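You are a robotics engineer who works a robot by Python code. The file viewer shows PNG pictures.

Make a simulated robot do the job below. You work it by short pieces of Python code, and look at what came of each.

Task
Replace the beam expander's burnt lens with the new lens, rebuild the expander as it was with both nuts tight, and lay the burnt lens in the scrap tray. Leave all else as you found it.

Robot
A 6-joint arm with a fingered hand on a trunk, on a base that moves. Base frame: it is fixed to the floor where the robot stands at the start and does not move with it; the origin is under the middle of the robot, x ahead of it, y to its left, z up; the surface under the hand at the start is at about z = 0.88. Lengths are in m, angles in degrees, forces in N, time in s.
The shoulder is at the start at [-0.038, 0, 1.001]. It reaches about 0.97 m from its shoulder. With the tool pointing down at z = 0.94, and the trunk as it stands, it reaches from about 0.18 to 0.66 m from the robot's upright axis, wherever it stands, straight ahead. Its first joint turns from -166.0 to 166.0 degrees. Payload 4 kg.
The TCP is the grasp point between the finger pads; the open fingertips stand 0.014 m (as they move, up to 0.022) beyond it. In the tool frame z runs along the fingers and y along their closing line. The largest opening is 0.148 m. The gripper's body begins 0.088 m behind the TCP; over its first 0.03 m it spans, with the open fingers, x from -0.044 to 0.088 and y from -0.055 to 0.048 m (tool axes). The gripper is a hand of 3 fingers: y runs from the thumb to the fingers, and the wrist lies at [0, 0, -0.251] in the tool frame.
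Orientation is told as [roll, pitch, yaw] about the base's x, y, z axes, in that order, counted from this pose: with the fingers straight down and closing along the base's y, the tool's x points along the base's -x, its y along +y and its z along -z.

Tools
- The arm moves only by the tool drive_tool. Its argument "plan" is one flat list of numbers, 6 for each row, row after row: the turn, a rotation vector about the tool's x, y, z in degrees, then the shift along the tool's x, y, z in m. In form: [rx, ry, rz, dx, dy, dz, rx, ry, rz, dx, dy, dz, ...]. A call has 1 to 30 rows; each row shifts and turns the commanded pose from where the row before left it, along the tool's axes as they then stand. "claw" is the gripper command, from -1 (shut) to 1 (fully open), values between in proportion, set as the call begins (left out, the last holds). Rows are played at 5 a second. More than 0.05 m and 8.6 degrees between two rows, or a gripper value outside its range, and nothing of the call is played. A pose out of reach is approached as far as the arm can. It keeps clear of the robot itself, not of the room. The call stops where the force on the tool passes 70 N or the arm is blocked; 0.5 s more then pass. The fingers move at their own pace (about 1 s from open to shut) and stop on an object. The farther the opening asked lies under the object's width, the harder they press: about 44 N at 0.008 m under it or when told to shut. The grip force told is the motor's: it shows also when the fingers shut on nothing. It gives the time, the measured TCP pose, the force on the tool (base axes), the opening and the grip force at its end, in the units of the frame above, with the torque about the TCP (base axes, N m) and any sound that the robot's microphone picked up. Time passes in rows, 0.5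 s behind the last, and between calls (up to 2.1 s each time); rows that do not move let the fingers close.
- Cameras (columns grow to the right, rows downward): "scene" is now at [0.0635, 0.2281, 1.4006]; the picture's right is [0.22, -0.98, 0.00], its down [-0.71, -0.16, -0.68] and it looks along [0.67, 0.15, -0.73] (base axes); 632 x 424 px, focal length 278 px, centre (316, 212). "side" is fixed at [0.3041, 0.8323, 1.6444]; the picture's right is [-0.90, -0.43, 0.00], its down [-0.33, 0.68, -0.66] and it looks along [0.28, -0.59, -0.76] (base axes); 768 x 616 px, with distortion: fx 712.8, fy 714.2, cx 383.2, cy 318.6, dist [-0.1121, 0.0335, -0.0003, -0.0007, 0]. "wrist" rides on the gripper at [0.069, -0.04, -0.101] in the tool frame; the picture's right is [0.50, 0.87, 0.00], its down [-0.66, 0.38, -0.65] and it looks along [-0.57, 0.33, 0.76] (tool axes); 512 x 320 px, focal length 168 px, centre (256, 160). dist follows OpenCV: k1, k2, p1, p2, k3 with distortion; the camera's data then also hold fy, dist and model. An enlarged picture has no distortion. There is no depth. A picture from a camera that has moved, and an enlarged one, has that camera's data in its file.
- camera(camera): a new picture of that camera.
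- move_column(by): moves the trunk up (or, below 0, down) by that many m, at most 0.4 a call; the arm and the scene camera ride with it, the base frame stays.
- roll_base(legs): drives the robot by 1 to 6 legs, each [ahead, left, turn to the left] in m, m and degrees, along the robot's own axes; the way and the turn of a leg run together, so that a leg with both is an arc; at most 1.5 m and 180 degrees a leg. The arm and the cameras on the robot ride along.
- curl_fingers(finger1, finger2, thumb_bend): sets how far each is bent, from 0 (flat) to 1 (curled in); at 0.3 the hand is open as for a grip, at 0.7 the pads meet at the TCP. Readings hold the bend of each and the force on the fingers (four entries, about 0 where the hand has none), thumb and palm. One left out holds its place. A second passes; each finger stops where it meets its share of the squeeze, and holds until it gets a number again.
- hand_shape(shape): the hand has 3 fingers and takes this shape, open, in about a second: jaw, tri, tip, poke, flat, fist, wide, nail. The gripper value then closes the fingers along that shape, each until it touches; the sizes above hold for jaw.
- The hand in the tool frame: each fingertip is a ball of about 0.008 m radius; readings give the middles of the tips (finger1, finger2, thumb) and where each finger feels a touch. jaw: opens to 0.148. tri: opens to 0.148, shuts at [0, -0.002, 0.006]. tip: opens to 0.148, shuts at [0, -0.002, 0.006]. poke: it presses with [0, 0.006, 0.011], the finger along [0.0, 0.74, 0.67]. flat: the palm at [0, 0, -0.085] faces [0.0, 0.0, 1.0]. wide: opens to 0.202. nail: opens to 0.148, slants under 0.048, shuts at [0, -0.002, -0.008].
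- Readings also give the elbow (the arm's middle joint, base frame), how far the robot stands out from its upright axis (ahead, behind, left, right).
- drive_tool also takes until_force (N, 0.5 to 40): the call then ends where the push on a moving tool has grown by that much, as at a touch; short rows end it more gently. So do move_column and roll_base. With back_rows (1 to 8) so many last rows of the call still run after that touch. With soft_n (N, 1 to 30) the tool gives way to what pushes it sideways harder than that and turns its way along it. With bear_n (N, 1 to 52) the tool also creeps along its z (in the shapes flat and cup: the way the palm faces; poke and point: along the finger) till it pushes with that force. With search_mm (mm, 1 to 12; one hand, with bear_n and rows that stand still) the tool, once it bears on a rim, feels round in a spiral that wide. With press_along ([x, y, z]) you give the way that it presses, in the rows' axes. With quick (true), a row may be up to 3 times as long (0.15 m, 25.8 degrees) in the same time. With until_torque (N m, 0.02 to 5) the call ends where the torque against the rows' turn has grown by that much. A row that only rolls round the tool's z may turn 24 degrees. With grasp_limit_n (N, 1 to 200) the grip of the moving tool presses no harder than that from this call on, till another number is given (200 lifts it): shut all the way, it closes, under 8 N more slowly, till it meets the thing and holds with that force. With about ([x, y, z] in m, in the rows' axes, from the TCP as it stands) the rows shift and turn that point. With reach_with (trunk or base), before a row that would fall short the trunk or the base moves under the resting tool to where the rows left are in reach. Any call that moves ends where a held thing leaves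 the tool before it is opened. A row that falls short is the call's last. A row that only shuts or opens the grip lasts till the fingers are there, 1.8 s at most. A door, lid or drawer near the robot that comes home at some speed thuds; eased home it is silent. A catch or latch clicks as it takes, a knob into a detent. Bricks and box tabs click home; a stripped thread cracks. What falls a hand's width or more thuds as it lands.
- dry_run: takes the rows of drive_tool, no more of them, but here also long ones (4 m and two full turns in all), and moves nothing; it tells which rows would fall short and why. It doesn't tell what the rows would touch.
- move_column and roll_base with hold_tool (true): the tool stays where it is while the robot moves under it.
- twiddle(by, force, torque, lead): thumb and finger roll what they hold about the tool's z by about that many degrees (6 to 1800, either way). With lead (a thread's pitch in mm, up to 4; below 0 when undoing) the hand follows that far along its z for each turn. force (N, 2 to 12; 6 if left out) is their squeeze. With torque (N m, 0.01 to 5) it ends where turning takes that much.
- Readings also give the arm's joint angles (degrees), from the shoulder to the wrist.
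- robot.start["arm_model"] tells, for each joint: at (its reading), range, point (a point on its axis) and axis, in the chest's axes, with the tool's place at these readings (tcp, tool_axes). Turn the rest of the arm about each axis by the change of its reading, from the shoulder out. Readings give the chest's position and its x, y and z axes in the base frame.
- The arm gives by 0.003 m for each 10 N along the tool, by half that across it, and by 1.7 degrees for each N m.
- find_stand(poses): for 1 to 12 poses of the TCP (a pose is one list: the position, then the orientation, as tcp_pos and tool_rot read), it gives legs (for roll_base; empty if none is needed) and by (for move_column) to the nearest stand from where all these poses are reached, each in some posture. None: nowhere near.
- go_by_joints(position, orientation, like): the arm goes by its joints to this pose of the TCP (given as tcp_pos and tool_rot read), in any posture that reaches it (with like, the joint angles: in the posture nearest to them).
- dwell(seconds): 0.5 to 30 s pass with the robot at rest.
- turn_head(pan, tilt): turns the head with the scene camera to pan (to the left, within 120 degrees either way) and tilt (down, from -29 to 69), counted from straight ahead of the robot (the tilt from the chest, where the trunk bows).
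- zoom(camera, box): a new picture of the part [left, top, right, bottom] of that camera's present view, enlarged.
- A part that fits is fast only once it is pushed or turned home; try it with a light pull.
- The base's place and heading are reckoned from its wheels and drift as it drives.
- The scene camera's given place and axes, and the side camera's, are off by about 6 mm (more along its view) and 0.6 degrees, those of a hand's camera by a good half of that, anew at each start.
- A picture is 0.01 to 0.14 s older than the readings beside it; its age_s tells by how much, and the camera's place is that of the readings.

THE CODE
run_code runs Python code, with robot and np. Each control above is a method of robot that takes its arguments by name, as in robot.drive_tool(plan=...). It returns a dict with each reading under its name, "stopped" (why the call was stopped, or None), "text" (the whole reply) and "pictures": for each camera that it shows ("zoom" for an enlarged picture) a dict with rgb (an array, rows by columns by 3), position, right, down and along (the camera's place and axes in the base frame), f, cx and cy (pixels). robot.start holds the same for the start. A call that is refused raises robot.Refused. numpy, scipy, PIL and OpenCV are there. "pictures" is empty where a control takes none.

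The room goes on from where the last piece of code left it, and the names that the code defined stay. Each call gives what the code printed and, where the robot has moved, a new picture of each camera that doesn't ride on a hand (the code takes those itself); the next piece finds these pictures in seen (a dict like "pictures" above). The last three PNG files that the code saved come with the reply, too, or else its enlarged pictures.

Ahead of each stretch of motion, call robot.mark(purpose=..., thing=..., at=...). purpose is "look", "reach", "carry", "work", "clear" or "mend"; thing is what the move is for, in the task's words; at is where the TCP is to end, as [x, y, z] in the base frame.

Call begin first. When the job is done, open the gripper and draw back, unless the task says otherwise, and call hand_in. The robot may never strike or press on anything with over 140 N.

Request:
begin()

```text
The code runs in /workdir/runs/start0.
time: 0.0
tcp_pos: [0.3818, -0.0585, 1.0475]
tool_rot: [0.0, 0.0, 0.0]
force: [0.1, -1.1, -0.3]
torque: [-0.02, 0.02, -0.04]
width: 0.1481
gripper_force: 0.1
shape: jaw
bend: [0.3, 0.3, 0.3]
finger forces: [0.0, 0.1, 0.0, 0.0, 0.1, 0.0]
fingertips: [[0.0706, 0.0414, 0.0061], [-0.0713, 0.0407, 0.0051], [-0.0003, -0.082, 0.0061]]
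joint angles: [9.5, -4.2, 0.0, 100.9, 1.9, 72.1, -99.9]
elbow: [0.0455, -0.0044, 1.3653]
trunk travel left (down, up): [-0.15, 0.167]
robot x, y, heading: [-0.0007, 0.0028, -0.1]
stands out: [0.465, 0.316, 0.343, 0.26]
chest position: [-0.0672, -0.0, 1.0049]
chest axes: [[0.9806, 0.0, -0.196], [0.0, 1.0, 0.0], [0.196, 0.0, 0.9806]]
head pan, tilt: [12.5, 47.0]
at 0 s; pictures: scene, side
```

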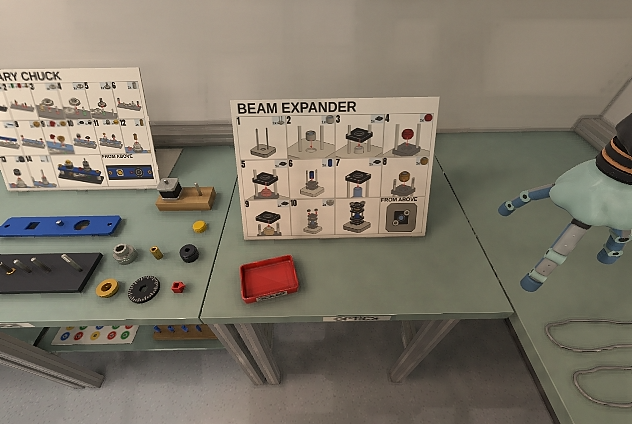

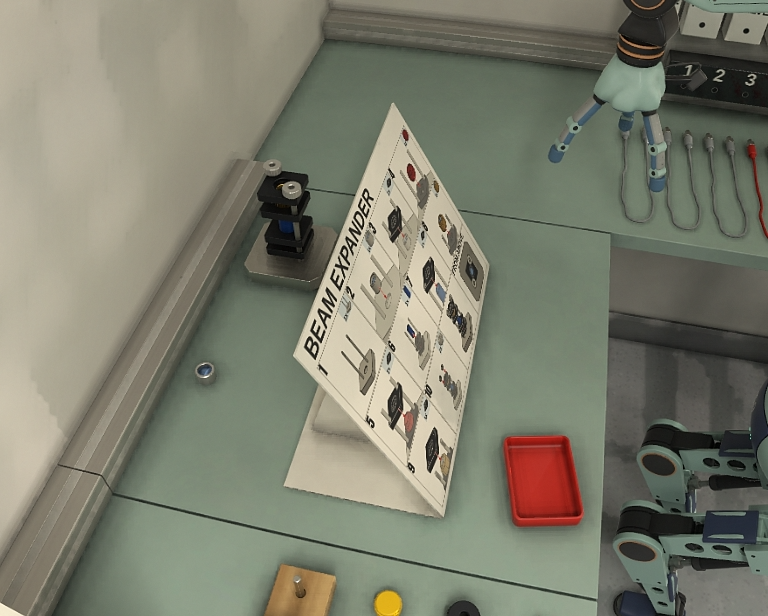

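```python
from PIL import Image
import json
print({k:v for k,v in robot.start.items() if k not in ('pictures','text')})
def sv(p,n):
    Image.fromarray(p['rgb']).save(n)
r=robot.zoom(camera='scene',box=[225,90,445,245]); sv(r['pictures']['zoom'],'a.png')
print({k:(v.shape if k=='rgb' else v) for k,v in r['pictures']['zoom'].items()})
r=robot.zoom(camera='side',box=[220,150,360,300]); sv(r['pictures']['zoom'],'b.png')
r=robot.zoom(camera='side',box=[165,340,245,405]); sv(r['pictures']['zoom'],'c.png')
```

```text
{'stopped': None, 'time': 0.0, 'tcp_pos': [0.3818, -0.0585, 1.0475], 'tool_rot': [0.0, 0.0, 0.0], 'force': [0.1, -1.1, -0.3], 'torque': [-0.02, 0.02, -0.04], 'width': 0.1481, 'gripper_force': 0.1, 'shape': 'jaw', 'bend': [0.3, 0.3, 0.3], 'finger forces': [0.0, 0.1, 0.0, 0.0, 0.1, 0.0], 'fingertips': [[0.0706, 0.0414, 0.0061], [-0.0713, 0.0407, 0.0051], [-0.0003, -0.082, 0.0061]], 'joint angles': [9.5, -4.2, 0.0, 100.9, 1.9, 72.1, -99.9], 'elbow': [0.0455, -0.0044, 1.3653], 'trunk travel left (down, up)': [-0.15, 0.167], 'robot x, y, heading': [-0.0007, 0.0028, -0.1], 'stands out': [0.465, 0.316, 0.343, 0.26], 'chest position': [-0.0672, -0.0, 1.0049], 'chest axes': [[0.9806, 0.0, -0.196], [0.0, 1.0, 0.0], [0.196, 0.0, 0.9806]], 'head pan, tilt': [12.5, 47.0], 'arm_model': {'at': [9.51, -4.16, 0.0, 100.88, 1.95, 72.13, -99.93], 'range': [[-164.0, 164.0], [-84.0, 118.0], [0.0, 0.0], [2.0, 147.0], [-164.0, 164.0], [-115.0, 115.0], [-172.0, 172.0]], 'point': [[0.03, 0.0, -0.1675], [0.03, 0.0, 0.0], [0.022, 0.0013, 0.112], [0.0406, -0.0018, 0.3762], [0.1533, -0.0207, 0.401], [0.3835, -0.0592, 0.3735], [0.3972, -0.0592, 0.3048]], 'axis': [[0.0, 0.0, -1.0], [0.1652, 0.9863, 0.0], [0.0, 0.0, 0.0], [0.1652, 0.9863, 0.0], [0.9795, -0.1641, -0.1171], [0.169, 0.985, 0.0338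], [0.1961, -0.0001, -0.9806]], 'slides': [False, False, False, False, False, False, False], 'tcp': [0.4327, -0.0592, 0.1277], 'tool_axes': [[-0.9806, 0.0, -0.1961], [0.0, 1.0, -0.0001], [0.1961, -0.0001, -0.9806]]}}
{'position': array([0.0635, 0.2281, 1.4006]), 'right': array([ 0.2166, -0.9763,  0.    ]), 'down': array([-0.7146, -0.1585, -0.6814]), 'along': array([ 0.6652,  0.1476, -0.7319]), 'f': 761.1, 'cx': 264.0, 'cy': 333.7, 'age_s': 0.041, 'rgb': (424, 632, 3)}
at 0 s; pictures: a.png, b.png, c.png
```

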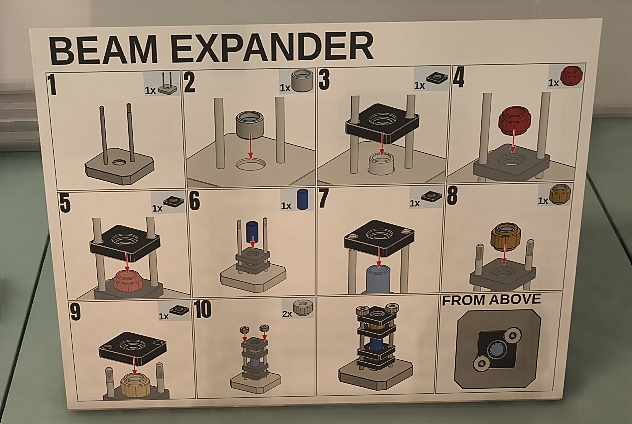

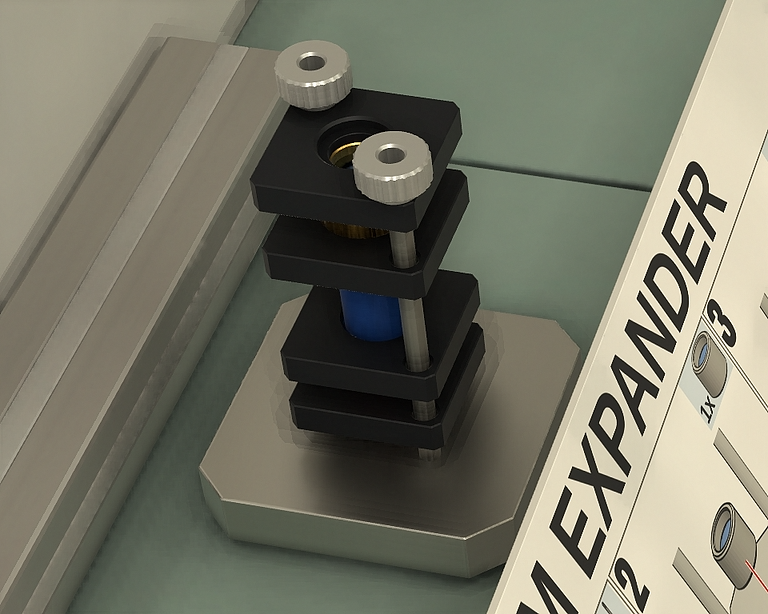

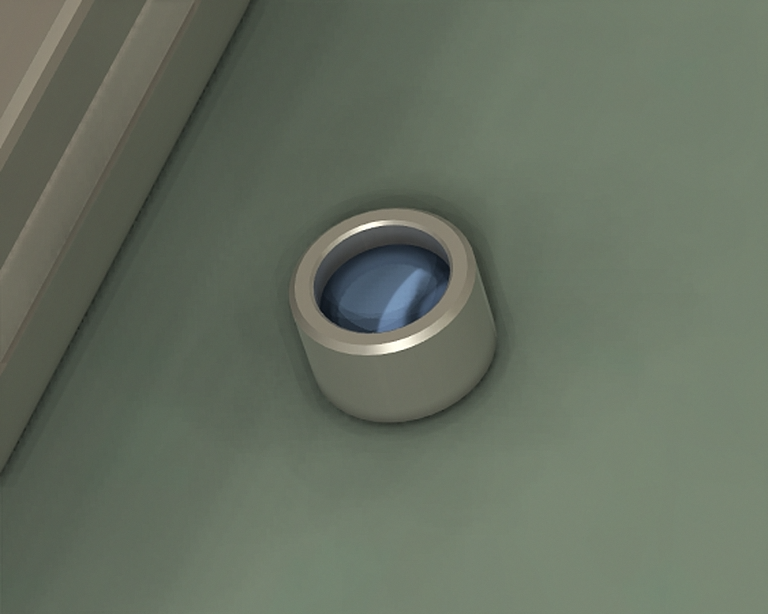

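```python
r=robot.zoom(camera='scene',box=[232,112,337,182]); sv(r['pictures']['zoom'],'a.png')
r=robot.zoom(camera='scene',box=[332,110,437,180]); sv(r['pictures']['zoom'],'b.png')
r=robot.zoom(camera='scene',box=[235,170,340,240]); sv(r['pictures']['zoom'],'c.png')
```

```text
at 0 s; pictures: a.png, b.png, c.png
```

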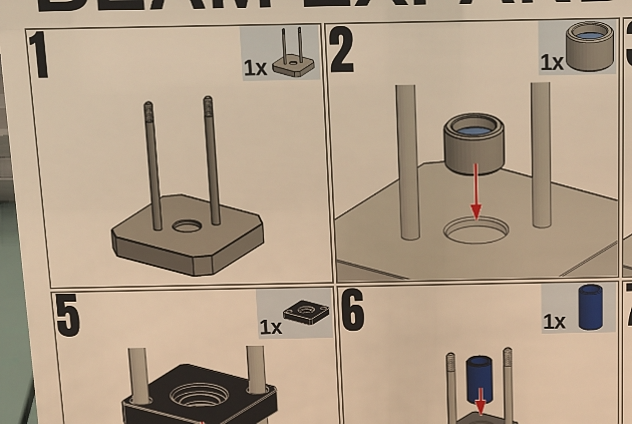

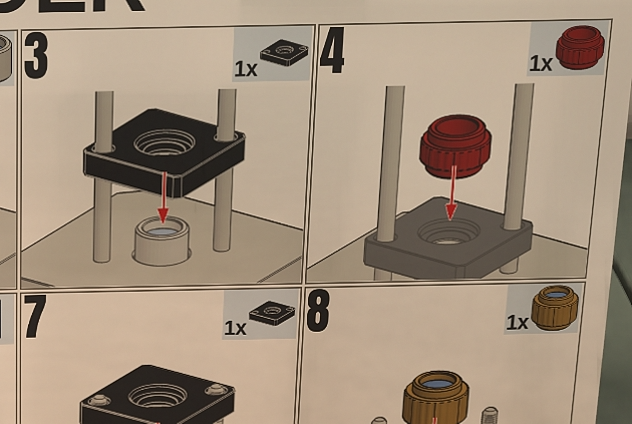

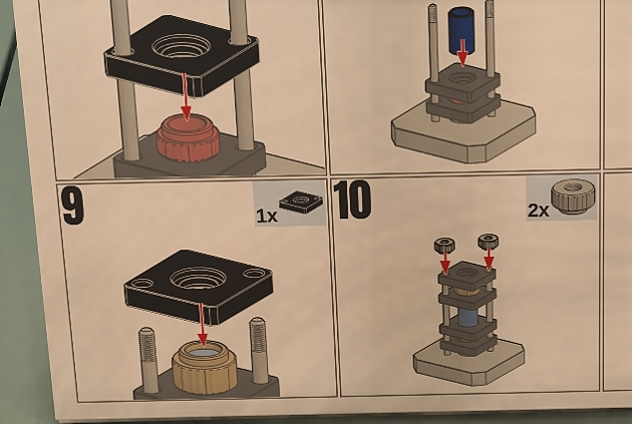

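```python
r=robot.zoom(camera='scene',box=[330,170,435,240]); sv(r['pictures']['zoom'],'a.png')
r=robot.camera(camera='wrist'); sv(r['pictures']['wrist'],'b.png')
r=robot.zoom(camera='scene',box=[225,245,315,315]); sv(r['pictures']['zoom'],'c.png')
print(robot.start['pictures'].keys())
for k,p in robot.start['pictures'].items(): print(k,{a:b for a,b in p.items() if a!='rgb'})
```

```text
dict_keys(['scene', 'wrist', 'side'])
scene {'position': array([0.0635, 0.2281, 1.4006]), 'right': array([ 0.2166, -0.9763,  0.    ]), 'down': array([-0.7146, -0.1585, -0.6814]), 'along': array([ 0.6652,  0.1476, -0.7319]), 'f': 278.2, 'cx': 316.0, 'cy': 212.0, 'age_s': 0.041}
wrist {'position': array([ 0.3127, -0.0992,  1.1476]), 'right': array([-0.4995,  0.8663,  0.    ]), 'down': array([0.6554, 0.3779, 0.654 ]), 'along': array([ 0.5666,  0.3267, -0.7565]), 'f': 167.7, 'cx': 256.0, 'cy': 160.0, 'age_s': 0.025}
side {'position': array([0.3041, 0.8323, 1.6444]), 'right': array([-0.9007, -0.4345,  0.    ]), 'down': array([-0.3282,  0.6802, -0.6555]), 'along': array([ 0.2848, -0.5904, -0.7552]), 'f': 712.8, 'cx': 383.2, 'cy': 318.6, 'fy': 714.2, 'dist': array([-0.1121,  0.0335, -0.0003, -0.0007,  0.    ]), 'model': 'radial', 'age_s': 0.077}
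at 0 s; pictures: a.png, b.png, c.png
```

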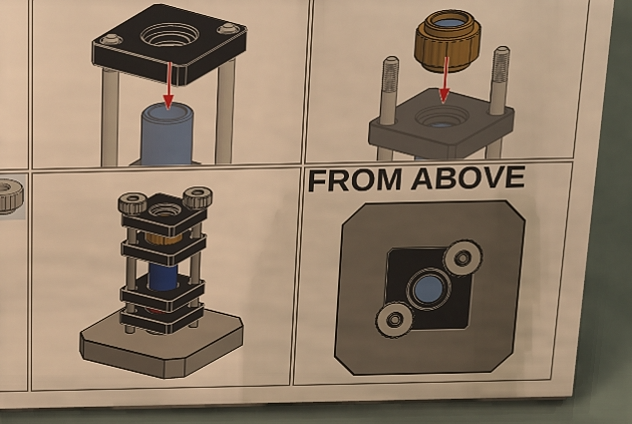

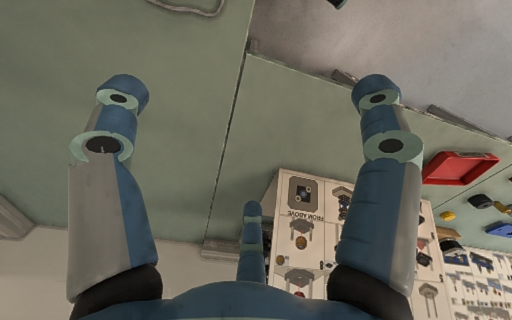

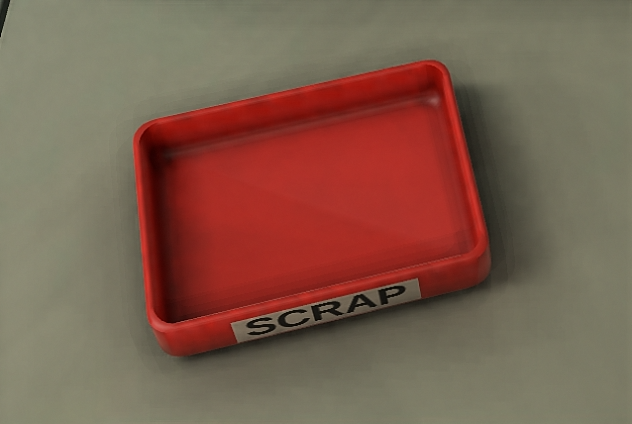

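```python
import cv2
from scipy.spatial.transform import Rotation as Rot
np.set_printoptions(precision=4,suppress=True,linewidth=150)
def ray(p,u,v):
    f=p['f']; fy=p.get('fy',f)
    if 'dist' in p and p['dist'] is not None:
        K=np.array([[f,0,p['cx']],[0,fy,p['cy']],[0,0,1.]])
        x,y=cv2.undistortPoints(np.array([[[u,v]]],float),K,np.array(p['dist'],float))[0,0]
    else: x,y=(u-p['cx'])/f,(v-p['cy'])/fy
    d=np.array(p['right'])*x+np.array(p['down'])*y+np.array(p['along'])
    return np.array(p['position'],float),d/np.linalg.norm(d)
def onz(p,u,v,z):
    o,d=ray(p,u,v); return o+d*(z-o[2])/d[2]
def tri(*obs):
    A=np.zeros((3,3));b=np.zeros(3);R=[]
    for p,u,v in obs:
        o,d=ray(p,u,v);M=np.eye(3)-np.outer(d,d);A+=M;b+=M@o;R.append((o,M))
    X=np.linalg.solve(A,b)
    return X,[round(float(np.linalg.norm(M@(X-o))),4) for o,M in R]
def proj(p,X):
    X=np.atleast_2d(X)-np.array(p['position'])
    c=np.stack([X@p['right'],X@p['down'],X@p['along']],1)
    x=c[:,0]/c[:,2];y=c[:,1]/c[:,2]
    if 'dist' in p and p['dist'] is not None:
        k1,k2,p1,p2,k3=p['dist'];r2=x*x+y*y;k=1+k1*r2+k2*r2*r2+k3*r2**3
        x,y=x*k+2*p1*x*y+p2*(r2+2*x*x),y*k+p1*(r2+2*y*y)+2*p2*x*y
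    return np.stack([x*p['f']+p['cx'],y*p.get('fy',p['f'])+p['cy']],1)
S0=robot.start['pictures']['scene'];D0=robot.start['pictures']['side']
print('board TL',tri((S0,230,99),(D0,294,355)))
print('board TR',tri((S0,439.5,96),(D0,393,103)))
print('board BL',tri((S0,244,240),(D0,444,517)))
print('board BR',tri((S0,425,236),(D0,489,265)))
print('tray',tri((S0,240,266),(D0,514,524)),tri((S0,292,255),(D0,504,437)),tri((S0,298,284),(D0,568,436)),tri((S0,243,298),(D0,582,519)))
print('table corner',tri((S0,513,312),(D0,610,233)),tri((S0,200,318),(D0,597,599)))
for n,(u,v) in dict(lens=(206,376),foot1=(285,487),b1=(247,274),b2=(308,291),wall1=(113,493),wall2=(265,180)).items(): print(n,onz(D0,u,v,0.88))
```

```text
board TL (array([0.5482, 0.5125, 1.1479]), [0.0048, 0.0048])
board TR (array([0.6384, 0.1111, 1.1524]), [0.0054, 0.0054])
board BL (array([0.4019, 0.4764, 0.8874]), [0.0058, 0.0058])
board BR (array([0.4954, 0.0743, 0.8952]), [0.0072, 0.0072])
tray (array([0.3279, 0.4543, 0.8974]), [0.0079, 0.0079]) (array([0.3753, 0.3543, 0.9023]), [0.007, 0.007]) (array([0.3064, 0.3236, 0.9102]), [0.009, 0.009]) (array([0.2603, 0.4188, 0.9026]), [0.0084, 0.0084])
table corner (array([ 0.346 , -0.0747,  0.8981]), [0.0069, 0.0069]) (array([0.2162, 0.4912, 0.8783]), [0.0072, 0.0072])
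lens [0.7616 0.4289 0.88  ]
foot1 [0.5825 0.5233 0.88  ]
b1 [0.816  0.2439 0.88  ]
b2 [0.7153 0.2344 0.88  ]
wall1 [0.7631 0.6225 0.88  ]
wall2 [0.9127 0.0391 0.88  ]
at 0 s; pictures: none, as the robot has not moved
```

```python
r=robot.zoom(camera='side',box=[500,330,768,616]); sv(r['pictures']['zoom'],'a.png')
r=robot.zoom(camera='side',box=[500,0,768,260]); sv(r['pictures']['zoom'],'b.png')
r=robot.zoom(camera='side',box=[130,130,480,560]); sv(r['pictures']['zoom'],'c.png')
for n,(u,v) in dict(tc=(610,233),te=(768,268),tl=(597,599)).items(): print(n,onz(D0,u,v,0.88))
for n,(u,v) in dict(tc=(513,312),te=(560,424),tl=(200,318)).items(): print(n,onz(S0,u,v,0.88))
for n,(u,v) in dict(leg1=(272,383),leg2=(395,380),leg0=(97,385)).items(): print(n,onz(S0,u,v,0.0))
```

```text
tc [ 0.3427 -0.0877  0.88  ]
te [ 0.0942 -0.1219  0.88  ]
tl [0.2099 0.4951 0.88  ]
tc [ 0.3629 -0.092   0.88  ]
te [ 0.1927 -0.117   0.88  ]
tl [0.2224 0.4876 0.88  ]
leg1 [0.2968 0.4771 0.    ]
leg2 [ 0.4251 -0.0479  0.    ]
leg0 [ 0.1245  1.219  -0.    ]
at 0 s; pictures: a.png, b.png, c.png
```

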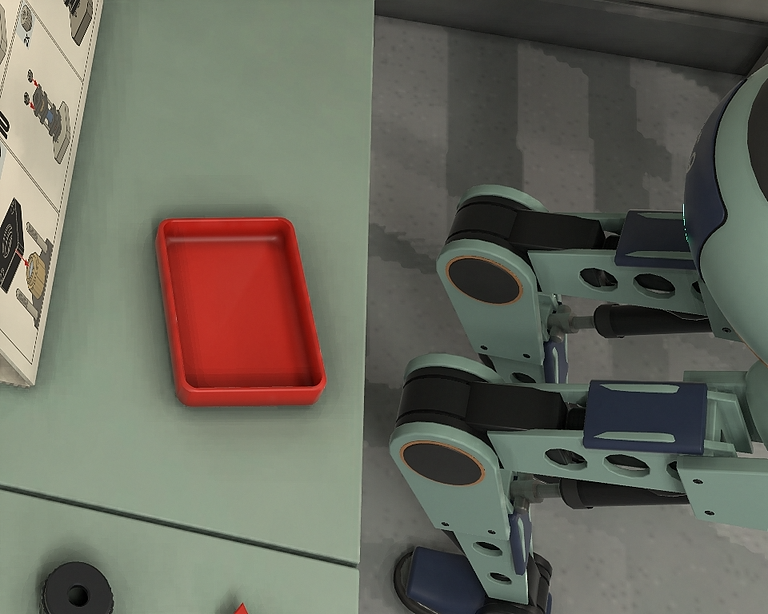

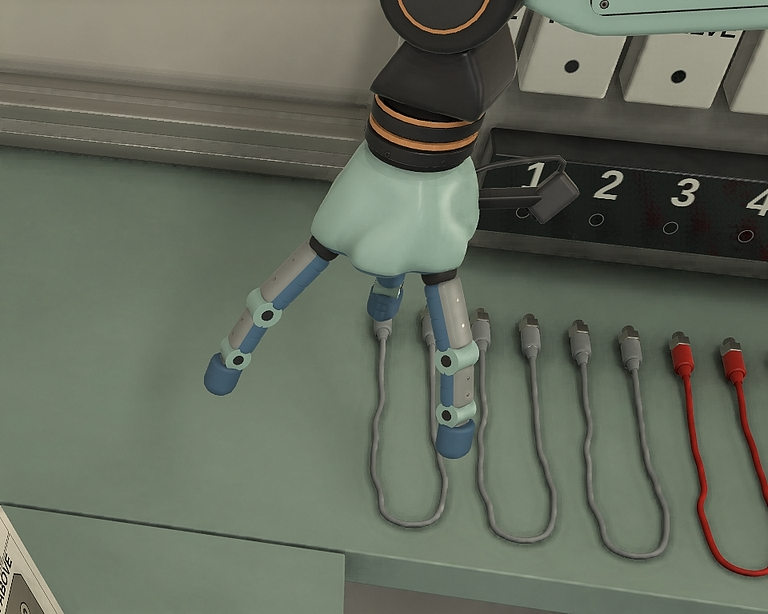

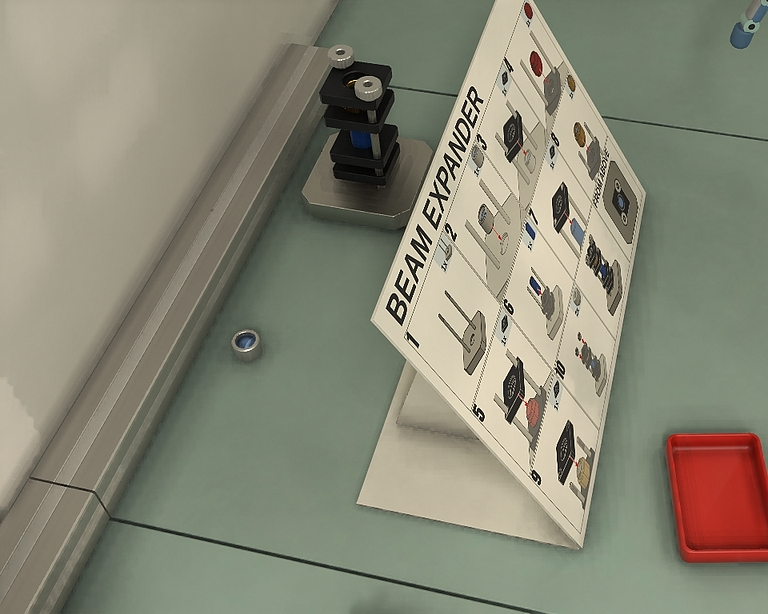

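```python
for poses in ([[0.765,0.19,0.91,0,0,0],[0.765,0.19,1.08,0,0,0]],[[0.765,0.19,0.91,0,0,0],[0.765,0.19,1.08,0,0,0],[0.76,0.43,0.89,0,0,0],[0.32,0.39,0.9,0,0,0],[0.6,0.2,1.22,0,0,0]]):
    r=robot.find_stand(poses=poses); print(r['text'])
Z=robot.zoom(camera='side',box=[230,150,350,300])['pictures']['zoom']; sv(Z,'a.png'); print({k:v for k,v in Z.items() if k!='rgb'})
ZA=Z
ZN=robot.zoom(camera='side',box=[250,150,320,210])['pictures']['zoom']; sv(ZN,'b.png')
ZB=robot.zoom(camera='side',box=[240,205,340,295])['pictures']['zoom']; sv(ZB,'c.png')
```

```text
legs: [[0.15, 0.15, 0.0]]
by: 0.1
legs: None
by: None
{'position': array([0.3041, 0.8323, 1.6444]), 'right': array([-0.9007, -0.4345,  0.    ]), 'down': array([-0.3282,  0.6802, -0.6555]), 'along': array([ 0.2848, -0.5904, -0.7552]), 'f': 2890.3, 'cx': 765.2, 'cy': 689.7, 'age_s': 0.077}
at 0 s; pictures: scene, side, a.png, b.png, c.png
```

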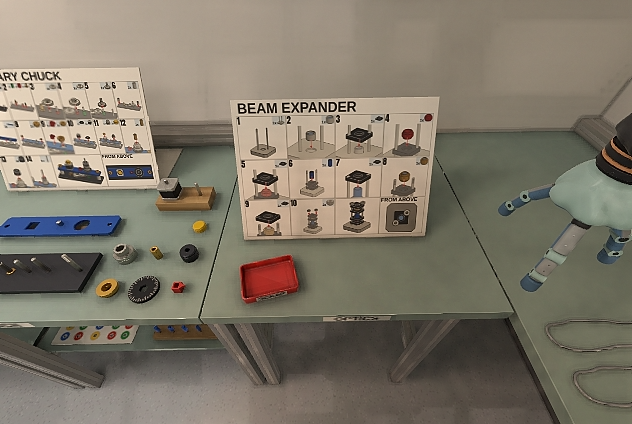

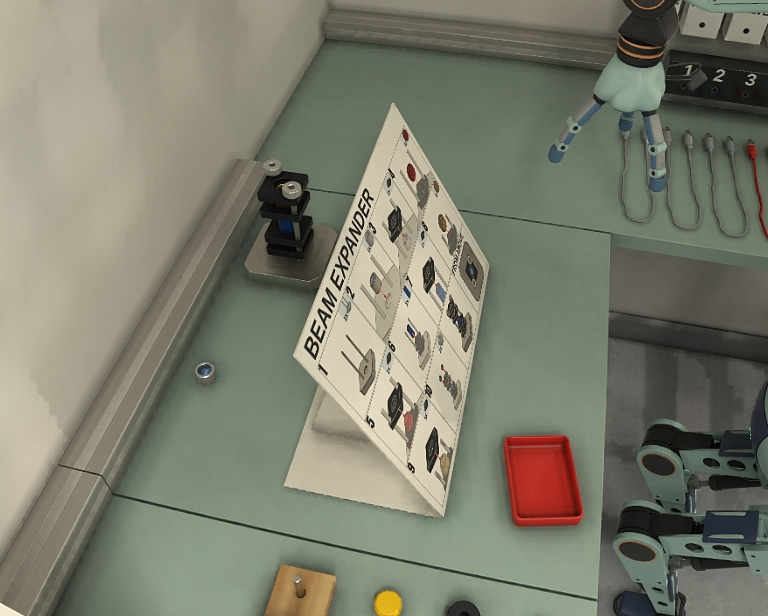

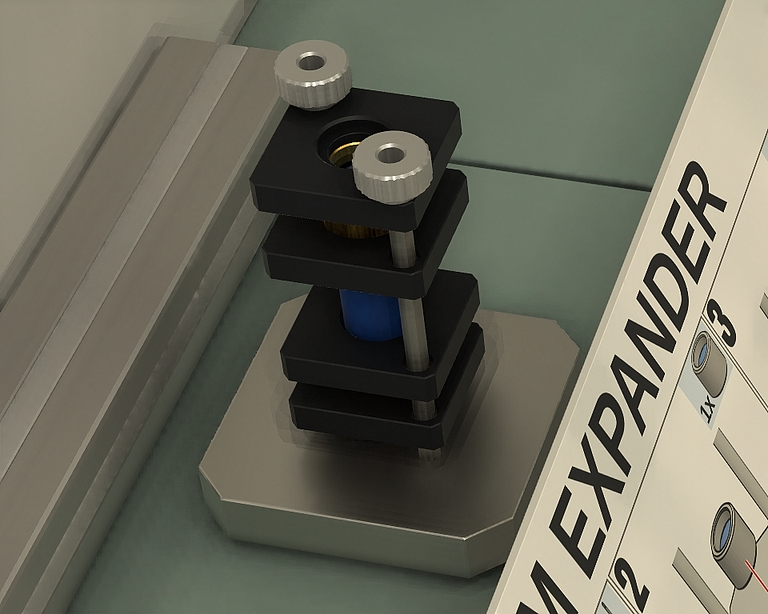

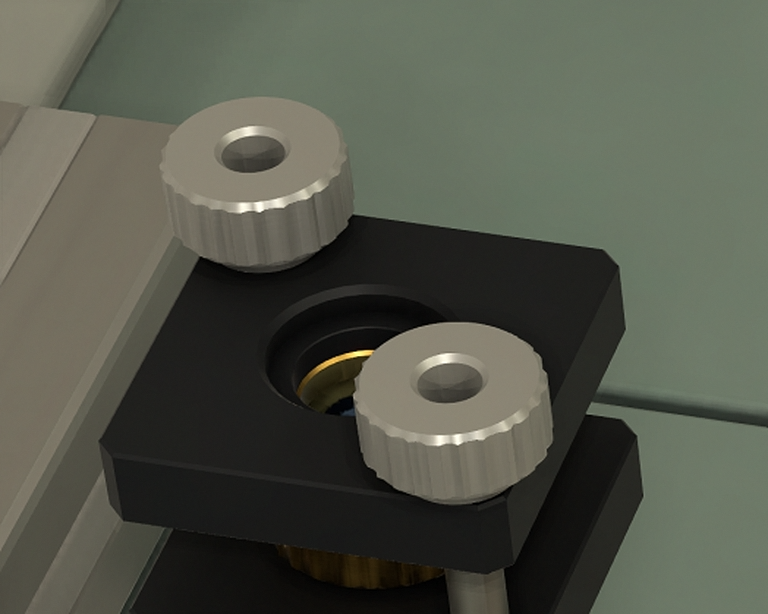

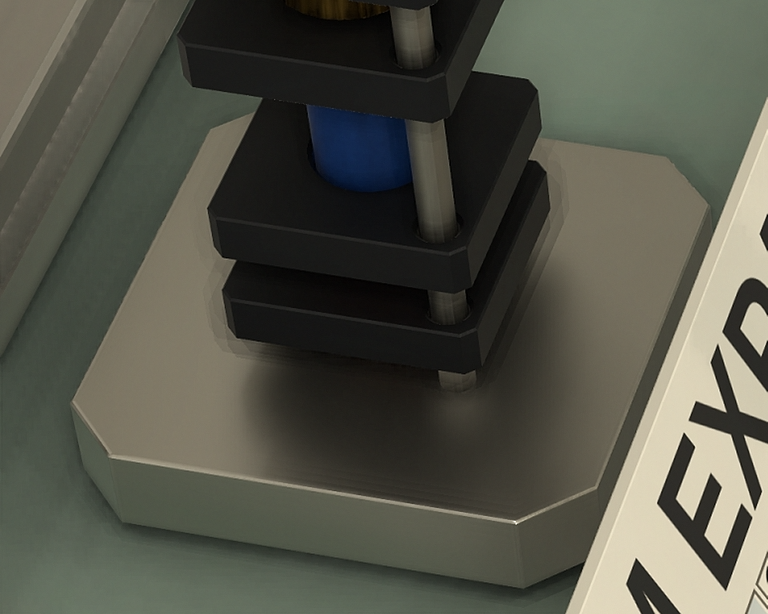

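```python
from scipy.optimize import least_squares
def Rz(a): 
    a=np.radians(a);return np.array([[np.cos(a),-np.sin(a),0],[np.sin(a),np.cos(a),0],[0,0,1]])
# local: x into table (toward wall), y left
def model(q):
    cx,cy,yaw,B,cb,hb,P,cp,t,z1,z2,z3,z4,a,zn=q
    L=[]
    L+=[(ZB,(125,522),(B-cb,B,0)),(ZB,(522,588),(-B+cb,B,0)),(ZB,(110,457),(B-cb,B,hb)),(ZB,(516,523),(-B+cb,B,hb)),(ZB,(73,402),(B,B-cb,hb)),(ZB,(597,487),(-B,B-cb,hb)),(ZB,(710,208),(-B,-B+cb,hb)),(ZB,(668,157),(-B+cb,-B,hb)),(ZB,(211,128),(B,-B+cb,hb))]
    L+=[(ZN,(112,457),(P-cp,P,z4)),(ZN,(123,519),(P-cp,P,z4-t)),(ZN,(100,441),(P,P-cp,z4)),(ZN,(605,250),(-P+cp,-P,z4)),(ZN,(619,266),(-P,-P+cp,z4)),(ZN,(625,328),(-P,-P+cp,z4-t)),(ZN,(495,573),(-P+cp,P,z4-t)),(ZN,(514,565),(-P,P-cp,z4-t))]
    L+=[(ZN,(623,420),(-P+cp,-P,z3)),(ZN,(637,436),(-P,-P+cp,z3)),(ZN,(643,495),(-P,-P+cp,z3-t)),(ZB,(185,46),(P-cp,P,z3)),(ZB,(191,86),(P-cp,P,z3-t)),(ZB,(437,122),(-P+cp,P,z3-t))]
    L+=[(ZB,(215,219),(P-cp,P,z2)),(ZB,(222,257),(P-cp,P,z2-t)),(ZB,(456,292),(-P+cp,P,z2-t)),(ZB,(529,79),(-P+cp,-P,z2)),(ZB,(538,90),(-P,-P+cp,z2))]
    L+=[(ZB,(229,300),(P-cp,P,z1)),(ZB,(236,337),(P-cp,P,z1-t)),(ZB,(467,372),(-P+cp,P,z1-t)),(ZB,(547,171),(-P,-P+cp,z1))]
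    L+=[(ZN,(253,148),(a,-a,zn)),(ZN,(450,377),(-a,a,zn)),(ZB,(458,381),(-a,a,hb)),(ZB,(437,231),(-a,a,z2))]
    return np.concatenate([proj(p,np.array([cx,cy,0.88])+Rz(yaw)@np.array(X))[0]-uv for p,uv,X in L])
s=least_squares(model,[0.77,0.19,12,.05,.01,.018,.025,.002,.01,.04,.06,.1,.13,.018,.15],x_scale=[1,1,1000]+[1]*12)
print(dict(zip('cx,cy,yaw,B,cb,hb,P,cp,t,z1,z2,z3,z4,a,zn'.split(','),s.x.round(4))),np.abs(s.fun).max(),s.fun.std())
Q=s.x
zt=0.88+Q[-1]
print('nut dia',np.linalg.norm(onz(ZN,354,385,zt)-onz(ZN,549,383,zt)),'hole',np.linalg.norm(onz(ZN,418,380,zt)-onz(ZN,483,378,zt)))
print('recess',np.linalg.norm(onz(ZN,263,350,.88+Q[-3])-np.array([Q[0],Q[1],.88+Q[-3]]))*2)
print('rod',np.linalg.norm(onz(ZB,417,231,.88+Q[10])-onz(ZB,456,229,.88+Q[10])),'blue',np.linalg.norm(onz(ZB,314,160,.88+Q[10])-np.array([Q[0],Q[1],.88+Q[10]]))*2)
ZL=robot.zoom(camera='side',box=[165,340,245,405])['pictures']['zoom']
for h in (0.014,0.016,0.018,0.02): print(h,onz(ZL,383,279,.88+h),onz(ZL,404,352,.88),np.linalg.norm(onz(ZL,290,298,.88+h)-onz(ZL,476,262,.88+h)))
```

```text
{'cx': np.float64(0.7703), 'cy': np.float64(0.1859), 'yaw': np.float64(13.0839), 'B': np.float64(0.0595), 'cb': np.float64(0.0138), 'hb': np.float64(0.0204), 'P': np.float64(0.0287), 'cp': np.float64(0.0025), 't': np.float64(0.0108), 'z1': np.float64(0.0423), 'z2': np.float64(0.0658), 'z3': np.float64(0.1139), 'z4': np.float64(0.1439), 'a': np.float64(0.0209), 'zn': np.float64(0.1596)} 4.119854080549885 1.4969427249938254
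nut dia 0.025948457886737664 hole 0.008641014239399326
recess 0.0280001933252532
rod 0.008247273457941089 blue 0.026187259532303588
0.014 [0.7608 0.4285 0.894 ] [0.7591 0.4304 0.88  ] 0.02587378365594485
0.016 [0.7596 0.4296 0.896 ] [0.7591 0.4304 0.88  ] 0.025804823678183857
0.018 [0.7584 0.4307 0.898 ] [0.7591 0.4304 0.88  ] 0.025735863700422773
0.02 [0.7572 0.4318 0.9   ] [0.7591 0.4304 0.88  ] 0.02566690372266164
at 0 s; pictures: 020_zoom.png
```

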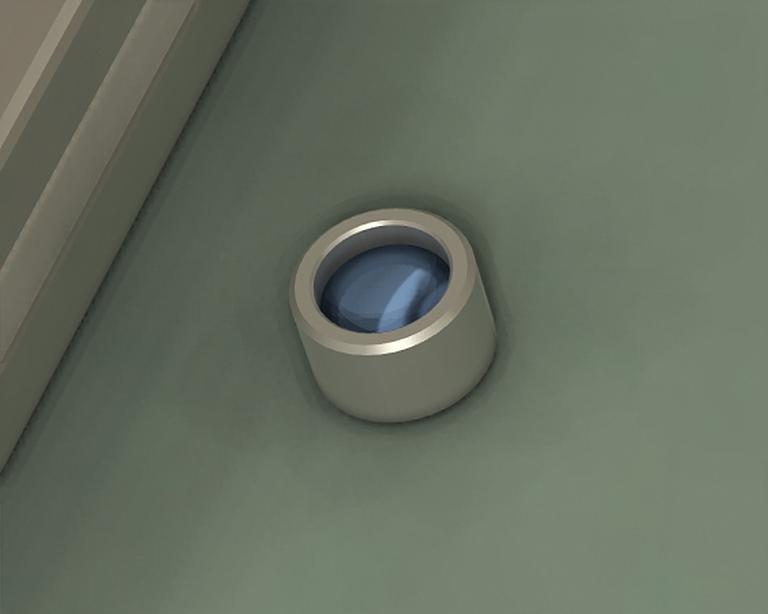

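```python
robot.mark(purpose='reach',thing='first nut of the beam expander',at=[0.745,0.20,1.06])
def show(r,keys=('stopped','time','tcp_pos','tool_rot','force','torque','width','gripper_force')):
    print(' | '.join(f'{k}: {r.get(k)}' for k in keys))
r=robot.roll_base(legs=[[0.035,0.135,13.0]]); print(r['text'])
if r['stopped'] is None:
    r=robot.move_column(by=0.165); print(r['text'])
R=r
```

```text
time: 2.1
tcp_pos: [0.4046, 0.1674, 1.0475]
tool_rot: [0.0, 0.0, 13.1]
force: [0.2, 0.4, -0.5]
torque: [-0.02, 0.02, 0.0]
width: 0.1481
gripper_force: 0.1
shape: jaw
bend: [0.3, 0.3, 0.3]
finger forces: [0.1, 0.0, 0.0, 0.0, 0.0, 0.0]
fingertips: [[0.0706, 0.0414, 0.0061], [-0.0713, 0.0407, 0.0051], [-0.0003, -0.082, 0.0061]]
joint angles: [9.5, -4.2, 0.0, 100.9, 1.9, 72.1, -99.9]
elbow: [0.0644, 0.1506, 1.3678]
trunk travel left (down, up): [-0.15, 0.167]
robot x, y, heading: [0.0187, 0.1393, 13.0]
stands out: [0.465, 0.316, 0.343, 0.26]
chest position: [-0.0469, 0.1235, 1.0069]
chest axes: [[0.9551, 0.2222, -0.1961], [-0.2266, 0.974, -0.0002], [0.1909, 0.0446, 0.9806]]
head pan, tilt: [12.5, 47.1]
time: 4.7
tcp_pos: [0.4004, 0.1671, 1.2109]
tool_rot: [0.0, -0.2, 13.2]
force: [-0.8, 0.1, 0.6]
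torque: [-0.01, -0.05, 0.01]
width: 0.1481
gripper_force: 0.0
shape: jaw
bend: [0.3, 0.3, 0.3]
finger forces: [0.1, 0.0, 0.0, 0.0, 0.1, 0.0]
fingertips: [[0.0706, 0.0414, 0.0061], [-0.0713, 0.0407, 0.0051], [-0.0003, -0.082, 0.0061]]
joint angles: [9.2, -1.7, 0.0, 106.7, 0.8, 70.8, -99.5]
elbow: [0.0647, 0.1484, 1.5374]
trunk travel left (down, up): [-0.315, 0.002]
robot x, y, heading: [0.0185, 0.1395, 13.0]
stands out: [0.462, 0.26, 0.343, 0.26]
chest position: [-0.0211, 0.1297, 1.1691]
chest axes: [[0.9714, 0.2263, -0.0716], [-0.2268, 0.9739, 0.0], [0.0698, 0.0163, 0.9974]]
head pan, tilt: [12.5, 47.0]
at 5 s; pictures: scene, side
```

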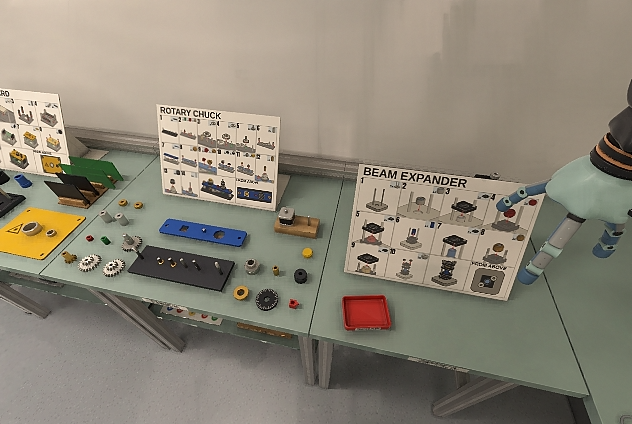

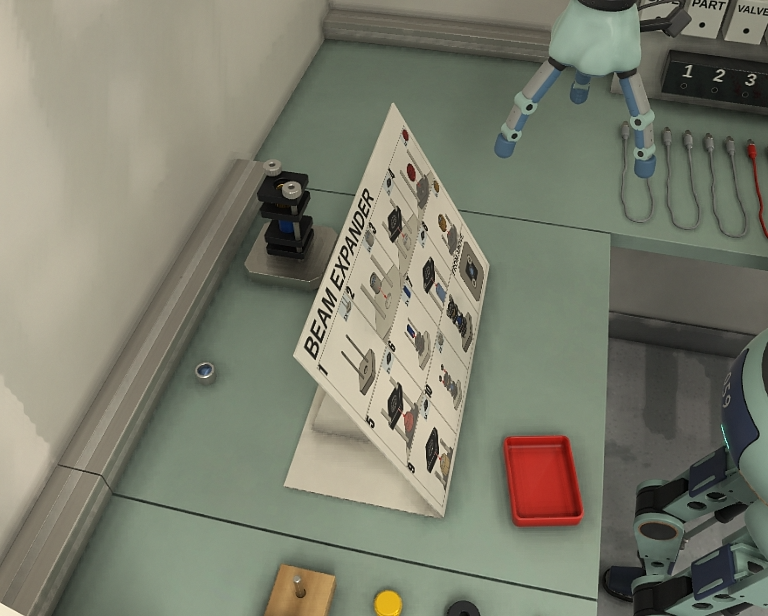

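```python
A13=13.0
U=Rz(A13)[:,0];V=Rz(A13)[:,1]
def uv(p): p=np.asarray(p,float); return np.array([p@U,p@V,p[2]])
def xy(u,v,z): return u*U+v*V+np.array([0,0,z])
def onv(p,u_,v_,v0):
    o,d=ray(p,u_,v_); return o+d*(v0-o@V)/(d@V)
print('robot',uv([0.0185,0.1395,0]),'chest',uv(R['chest position']))
for px in [(722,430),(724,400),(735,365),(726,450),(750,340)]: print(px,uv(onv(D0,*px,0.131)))
print('edge',uv(onz(D0,610,233,.88)),uv(onz(D0,597,599,.88)))
print('exp',uv([Q[0],Q[1],0]),'lens',uv([0.759,0.430,0]),'board top',uv([0.5482,0.5125,1.148]),uv([0.6384,0.1111,1.152]))
print('rail',uv(onz(D0,113,493,.88)),'foot',uv(onz(D0,285,487,.88)))
AM=robot.start['arm_model']
def fk(q,r):
    C=np.array(r['chest axes']).T; c=np.array(r['chest position'])
    Rm=np.eye(3);t=np.zeros(3);pts=[];axs=[]
    for i in range(7):
        p=np.array(AM['point'][i]);a=np.array(AM['axis'][i])
        pts.append(c+C@(Rm@p+t));axs.append(C@Rm@a)
        if i==2: continue
        Ri=Rot.from_rotvec(a/np.linalg.norm(a)*np.radians(q[i]-AM['at'][i])).as_matrix()
        t=Rm@(p-Ri@p)+t;Rm=Rm@Ri
    return c+C@(Rm@np.array(AM['tcp'])+t),C@Rm@np.array(AM['tool_axes']).T,np.array(pts),np.array(axs)
R0=np.diag([-1.,1,-1])
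def Rtool(rot): return Rot.from_euler('xyz',rot,degrees=True).as_matrix()@R0
def ik(pos,rot,r,q0=None):
    q0=np.array(r['joint angles'] if q0 is None else q0,float);Rt=Rtool(rot)
    def f(q):
        p,M,_,_=fk(q,r);return np.r_[p-pos,0.2*Rot.from_matrix(M@Rt.T).as_rotvec(),1e-3*q[2]]
    s=least_squares(f,q0);return s.x,np.abs(s.fun).max()
print(fk(R['joint angles'],R)[:2],R['tcp_pos'])
def clear(pos,rot,r):
    q,e=ik(pos,rot,r);p,M,pts,ax=fk(q,r)
    a,b=uv(pts[4]),uv(pts[5])
    s=np.linspace(0,1,50)[:,None]*(b-a)+a
    d=np.hypot(s[:,0]-0.65,s[:,2]-1.152).min()
    return q.round(1),round(e,4),round(d,3)
for adv in (0.10,0.13,0.16):
    rr=dict(R);rr['chest position']=np.array(R['chest position'])+adv*U
    print(adv)
    for P in [xy(.792,.008,.91),xy(.792,.008,1.12),xy(.836,.248,.89),xy(.80,.14,.89),xy(.79,-.14,.89),xy(.65,.05,1.2),xy(.4,.31,.9)]:
        print('  ',uv(P),clear(P,[0,0,13],rr))
```

```text
robot [0.0494 0.1318 0.    ] chest [0.0086 0.1311 1.1691]
(722, 430) [0.1342 0.131  0.8079]
(724, 400) [0.1559 0.131  0.8752]
(735, 365) [0.1684 0.131  0.9484]
(726, 450) [0.1114 0.131  0.7612]
(750, 340) [0.1685 0.131  0.998 ]
edge [ 0.3142 -0.1626  0.88  ] [0.3159 0.4352 0.88  ]
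exp [0.7924 0.0079 0.    ] lens [0.8363 0.2482 0.    ] board top [0.6494 0.376  1.148 ] [ 0.647  -0.0354  1.152 ]
rail [0.8836 0.4349 0.88  ] foot [0.6853 0.3788 0.88  ]
(array([0.4   , 0.1673, 1.2119]), array([[-0.9737, -0.2278,  0.0024],
       [-0.2279,  0.9737,  0.0018],
       [-0.0028,  0.0012, -1.    ]])) [0.4004, 0.1671, 1.2109]
0.1
   [0.792 0.008 0.91 ] (array([  10.8,   58.4,    0. ,   58.7,    0.9,   58.9, -101.1]), np.float64(0.0), np.float64(0.082))
   [0.792 0.008 1.12 ] (array([  11.1,   47.6,   -0. ,   44.4,    0.8,   83.9, -101. ]), np.float64(0.0), np.float64(0.233))
   [0.836 0.248 0.89 ] (array([ -9.4,  70.5,  -0. ,  36.5,  -0.7,  68.9, -80.3]), np.float64(0.0), np.float64(0.057))
   [0.8  0.14 0.89] (array([ -0.6,  59.5,  -0. ,  59.9,  -0. ,  56.5, -89.2]), np.float64(0.0), np.float64(0.073))
   [ 0.79 -0.14  0.89] (array([  22.7,   70.3,   -0. ,   37.6,    1.7,   68.3, -113.2]), np.float64(0.0), np.float64(0.045))
   [0.65 0.05 1.2 ] (array([  9.5,  17.7,   0. ,  82.9,   0.7,  75.4, -99.6]), np.float64(0.0), np.float64(0.299))
   [0.4  0.31 0.9 ] (array([-34.2,  24.3,   0. , 140.3, -11. ,  12.2, -45. ]), np.float64(0.0), np.float64(0.25))
0.13
   [0.792 0.008 0.91 ] (array([  11.3,   53.3,    0. ,   69.4,    1. ,   53.3, -101.8]), np.float64(0.0), np.float64(0.093))
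   [0.792 0.008 1.12 ] (array([  11.6,   40.5,   -0. ,   57.8,    0.9,   77.7, -101.6]), np.float64(0.0), np.float64(0.244))
   [0.836 0.248 0.89 ] (array([ -9.8,  62.7,  -0. ,  53.1,  -0.8,  60.1, -79.7]), np.float64(0.0), np.float64(0.084))
   [0.8  0.14 0.89] (array([ -0.7,  54.5,  -0. ,  70.5,  -0.1,  50.8, -89.2]), np.float64(0.0), np.float64(0.086))
   [ 0.79 -0.14  0.89] (array([  23.7,   63.1,    0. ,   52.9,    1.9,   60.2, -114.5]), np.float64(0.0), np.float64(0.065))
   [0.65 0.05 1.2 ] (array([  10.1,   13. ,    0. ,   89.6,    0.8,   73.3, -100.2]), np.float64(0.0), np.float64(0.299))
   [0.4  0.31 0.9 ] (array([ -37.5,   23. ,    0. ,  144.6,  164.6,   -9.5, -217.3]), np.float64(0.0), np.float64(0.25))
0.16
   [0.792 0.008 0.91 ] (array([  11.9,   49.1,    0. ,   78.4,    1.1,   48.5, -102.5]), np.float64(0.0), np.float64(0.102))
   [0.792 0.008 1.12 ] (array([  12.2,   34.8,    0. ,   68.1,    0.9,   73.1, -102.3]), np.float64(0.0), np.float64(0.251))
   [0.836 0.248 0.89 ] (array([-10.3,  57.2,  -0. ,  64.9,  -0.9,  53.9, -79.1]), np.float64(0.0), np.float64(0.102))
   [0.8  0.14 0.89] (array([ -0.7,  50.3,   0. ,  79.6,  -0.1,  45.9, -89.1]), np.float64(0.0), np.float64(0.096))
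   [ 0.79 -0.14  0.89] (array([  24.7,   58. ,    0. ,   64. ,    2.1,   54.4, -115.8]), np.float64(0.0), np.float64(0.078))
   [0.65 0.05 1.2 ] (array([  10.8,    8.6,   -0. ,   95.9,    0.8,   71.5, -100.9]), np.float64(0.0), np.float64(0.299))
   [0.4  0.31 0.9 ] (array([-41.4,  22. ,  -0. , 148.5, -23.1,   6.9, -25.6]), np.float64(0.0), np.float64(0.25))
at 5 s; pictures: none, as the robot has not moved
```

```python
r=robot.roll_base(legs=[[0.13,0,0]]); print(r['text'])
r=robot.turn_head(pan=-25,tilt=42)
r=robot.hand_shape(shape='tip'); R=r; print(r['text'])
H1=robot.zoom(camera='side',box=[330,0,580,200])['pictures']['zoom']; sv(H1,'a.png')
W=robot.camera(camera='wrist')['pictures']['wrist']; sv(W,'b.png'); W1=W
```

```text
time: 6.4
tcp_pos: [0.532, 0.1969, 1.2123]
tool_rot: [0.0, -0.1, 13.1]
force: [-0.7, -0.3, -0.9]
torque: [-0.01, 0.03, -0.01]
width: 0.1481
gripper_force: 0.1
shape: jaw
bend: [0.3, 0.3, 0.3]
finger forces: [0.1, 0.0, 0.0, 0.0, 0.1, 0.0]
fingertips: [[0.0706, 0.0414, 0.0061], [-0.0713, 0.0407, 0.0051], [-0.0003, -0.082, 0.0061]]
joint angles: [9.2, -1.7, 0.0, 106.6, 0.8, 70.8, -99.5]
elbow: [0.1936, 0.1737, 1.5419]
trunk travel left (down, up): [-0.314, 0.003]
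robot x, y, heading: [0.1475, 0.1691, 13.0]
stands out: [0.465, 0.26, 0.343, 0.26]
chest position: [0.1098, 0.162, 1.1691]
chest axes: [[0.9715, 0.2252, -0.0737], [-0.2258, 0.9742, 0.0], [0.0718, 0.0166, 0.9973]]
head pan, tilt: [12.5, 47.1]
time: 8.7
tcp_pos: [0.5316, 0.1968, 1.2127]
tool_rot: [0.0, -0.2, 13.1]
force: [0.5, 0.2, -0.4]
torque: [-0.03, -0.01, -0.01]
width: 0.1481
gripper_force: 0.0
shape: tip
bend: [0.3, 0.3, 0.3]
finger forces: [0.0, 0.0, 0.0, 0.0, 0.1, 0.1]
fingertips: [[0.0706, 0.0414, 0.0061], [-0.0713, 0.0407, 0.0051], [-0.0003, -0.082, 0.0061]]
joint angles: [9.2, -1.7, 0.0, 106.6, 0.8, 70.8, -99.5]
elbow: [0.1936, 0.1737, 1.5419]
trunk travel left (down, up): [-0.314, 0.003]
robot x, y, heading: [0.1478, 0.1692, 13.0]
stands out: [0.465, 0.26, 0.36, 0.26]
chest position: [0.1094, 0.1619, 1.1691]
chest axes: [[0.9716, 0.2252, -0.0732], [-0.2258, 0.9742, 0.0], [0.0713, 0.0165, 0.9973]]
head pan, tilt: [-25.0, 42.0]
at 9 s; pictures: scene, side, a.png, b.png
```

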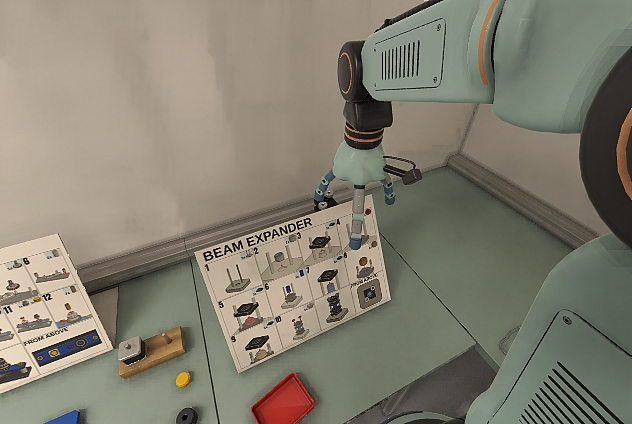

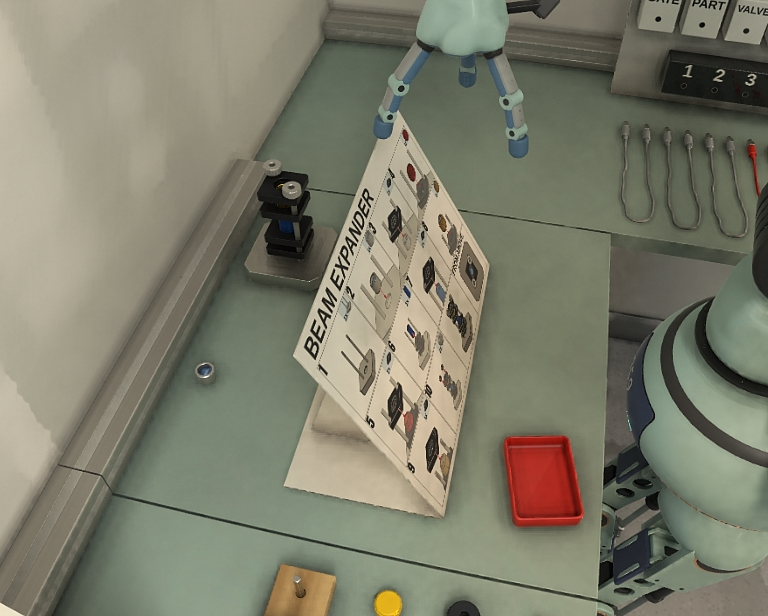

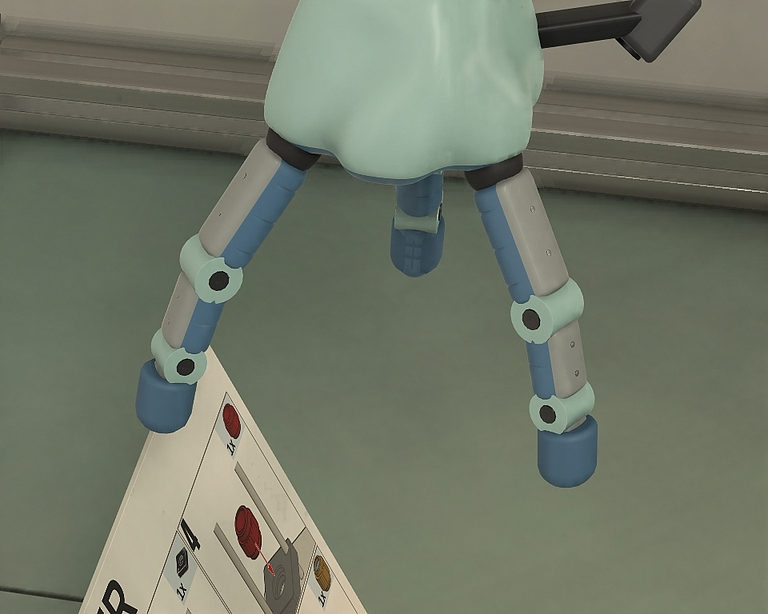

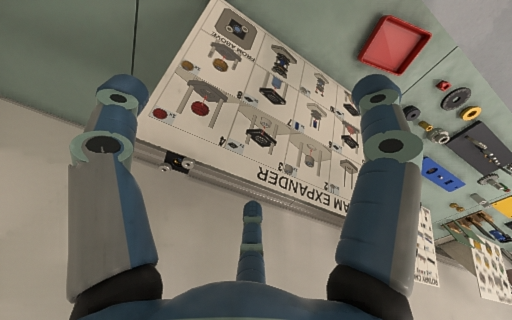

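```python
S1=seen['scene'];D1=seen['side'];R1=R
SN=robot.zoom(camera='scene',box=[275,170,380,240])['pictures']['zoom']; sv(SN,'a.png')
WN=robot.zoom(camera='wrist',box=[135,135,220,188])['pictures']['zoom']; sv(WN,'b.png')
from PIL import ImageDraw
def overlay(p,pts,name,scale=1,lines=()):
    im=Image.fromarray(p['rgb']).resize((p['rgb'].shape[1]*scale,p['rgb'].shape[0]*scale),Image.LANCZOS);d=ImageDraw.Draw(im)
    if len(pts):
      for x,y in proj(p,np.array(pts))*scale: d.line([x-4,y,x+4,y],fill=(255,0,0));d.line([x,y-4,x,y+4],fill=(255,0,0))
    for L in lines:
        q=proj(p,np.array(L))*scale; d.line([tuple(a) for a in q],fill=(255,255,0))
    im.save(name)
p,M,pts,ax=fk(R['joint angles'],R)
nA=np.array([Q[0],Q[1],.88])+Rz(Q[2])@np.array([-Q[-2],Q[-2],Q[-1]]);nB=np.array([Q[0],Q[1],.88])+Rz(Q[2])@np.array([Q[-2],-Q[-2],Q[-1]])
print(nA,nB,proj(SN,[nA,nB]),proj(WN,[nA,nB]))
dn=np.array([0,0,-1.])
overlay(S1,list(pts)+[p],'c.png',2,lines=[[pts[4],pts[5]]]+[[pts[4]+dn*k+s*ax[5],pts[5]+dn*k+s*ax[5]] for k,s in ((0.04,0.03),(0.05,0.03))])
def tips(r): return np.array(r['tcp_pos'])+np.array(r['fingertips'])@Rtool(r['tool_rot']).T
print(proj(H1,tips(R)),proj(W1,tips(R)),proj(S1,tips(R)))
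```

```text
[0.7452 0.2015 1.0396] [0.7954 0.1703 1.0396] [[290.3933 234.7704]
 [327.9991 162.6447]] [[338.2093 151.5936]
 [194.4339 182.9116]]
[[539.214  456.4083]
 [145.0461 400.221 ]
 [391.5221 249.3974]] [[371.3537  94.4147]
 [257.1452 207.4356]
 [144.995   94.5278]] [[351.8905 246.6353]
 [317.3782 198.9394]
 [386.4021 203.2473]]
at 9 s; pictures: a.png, b.png, c.png
```

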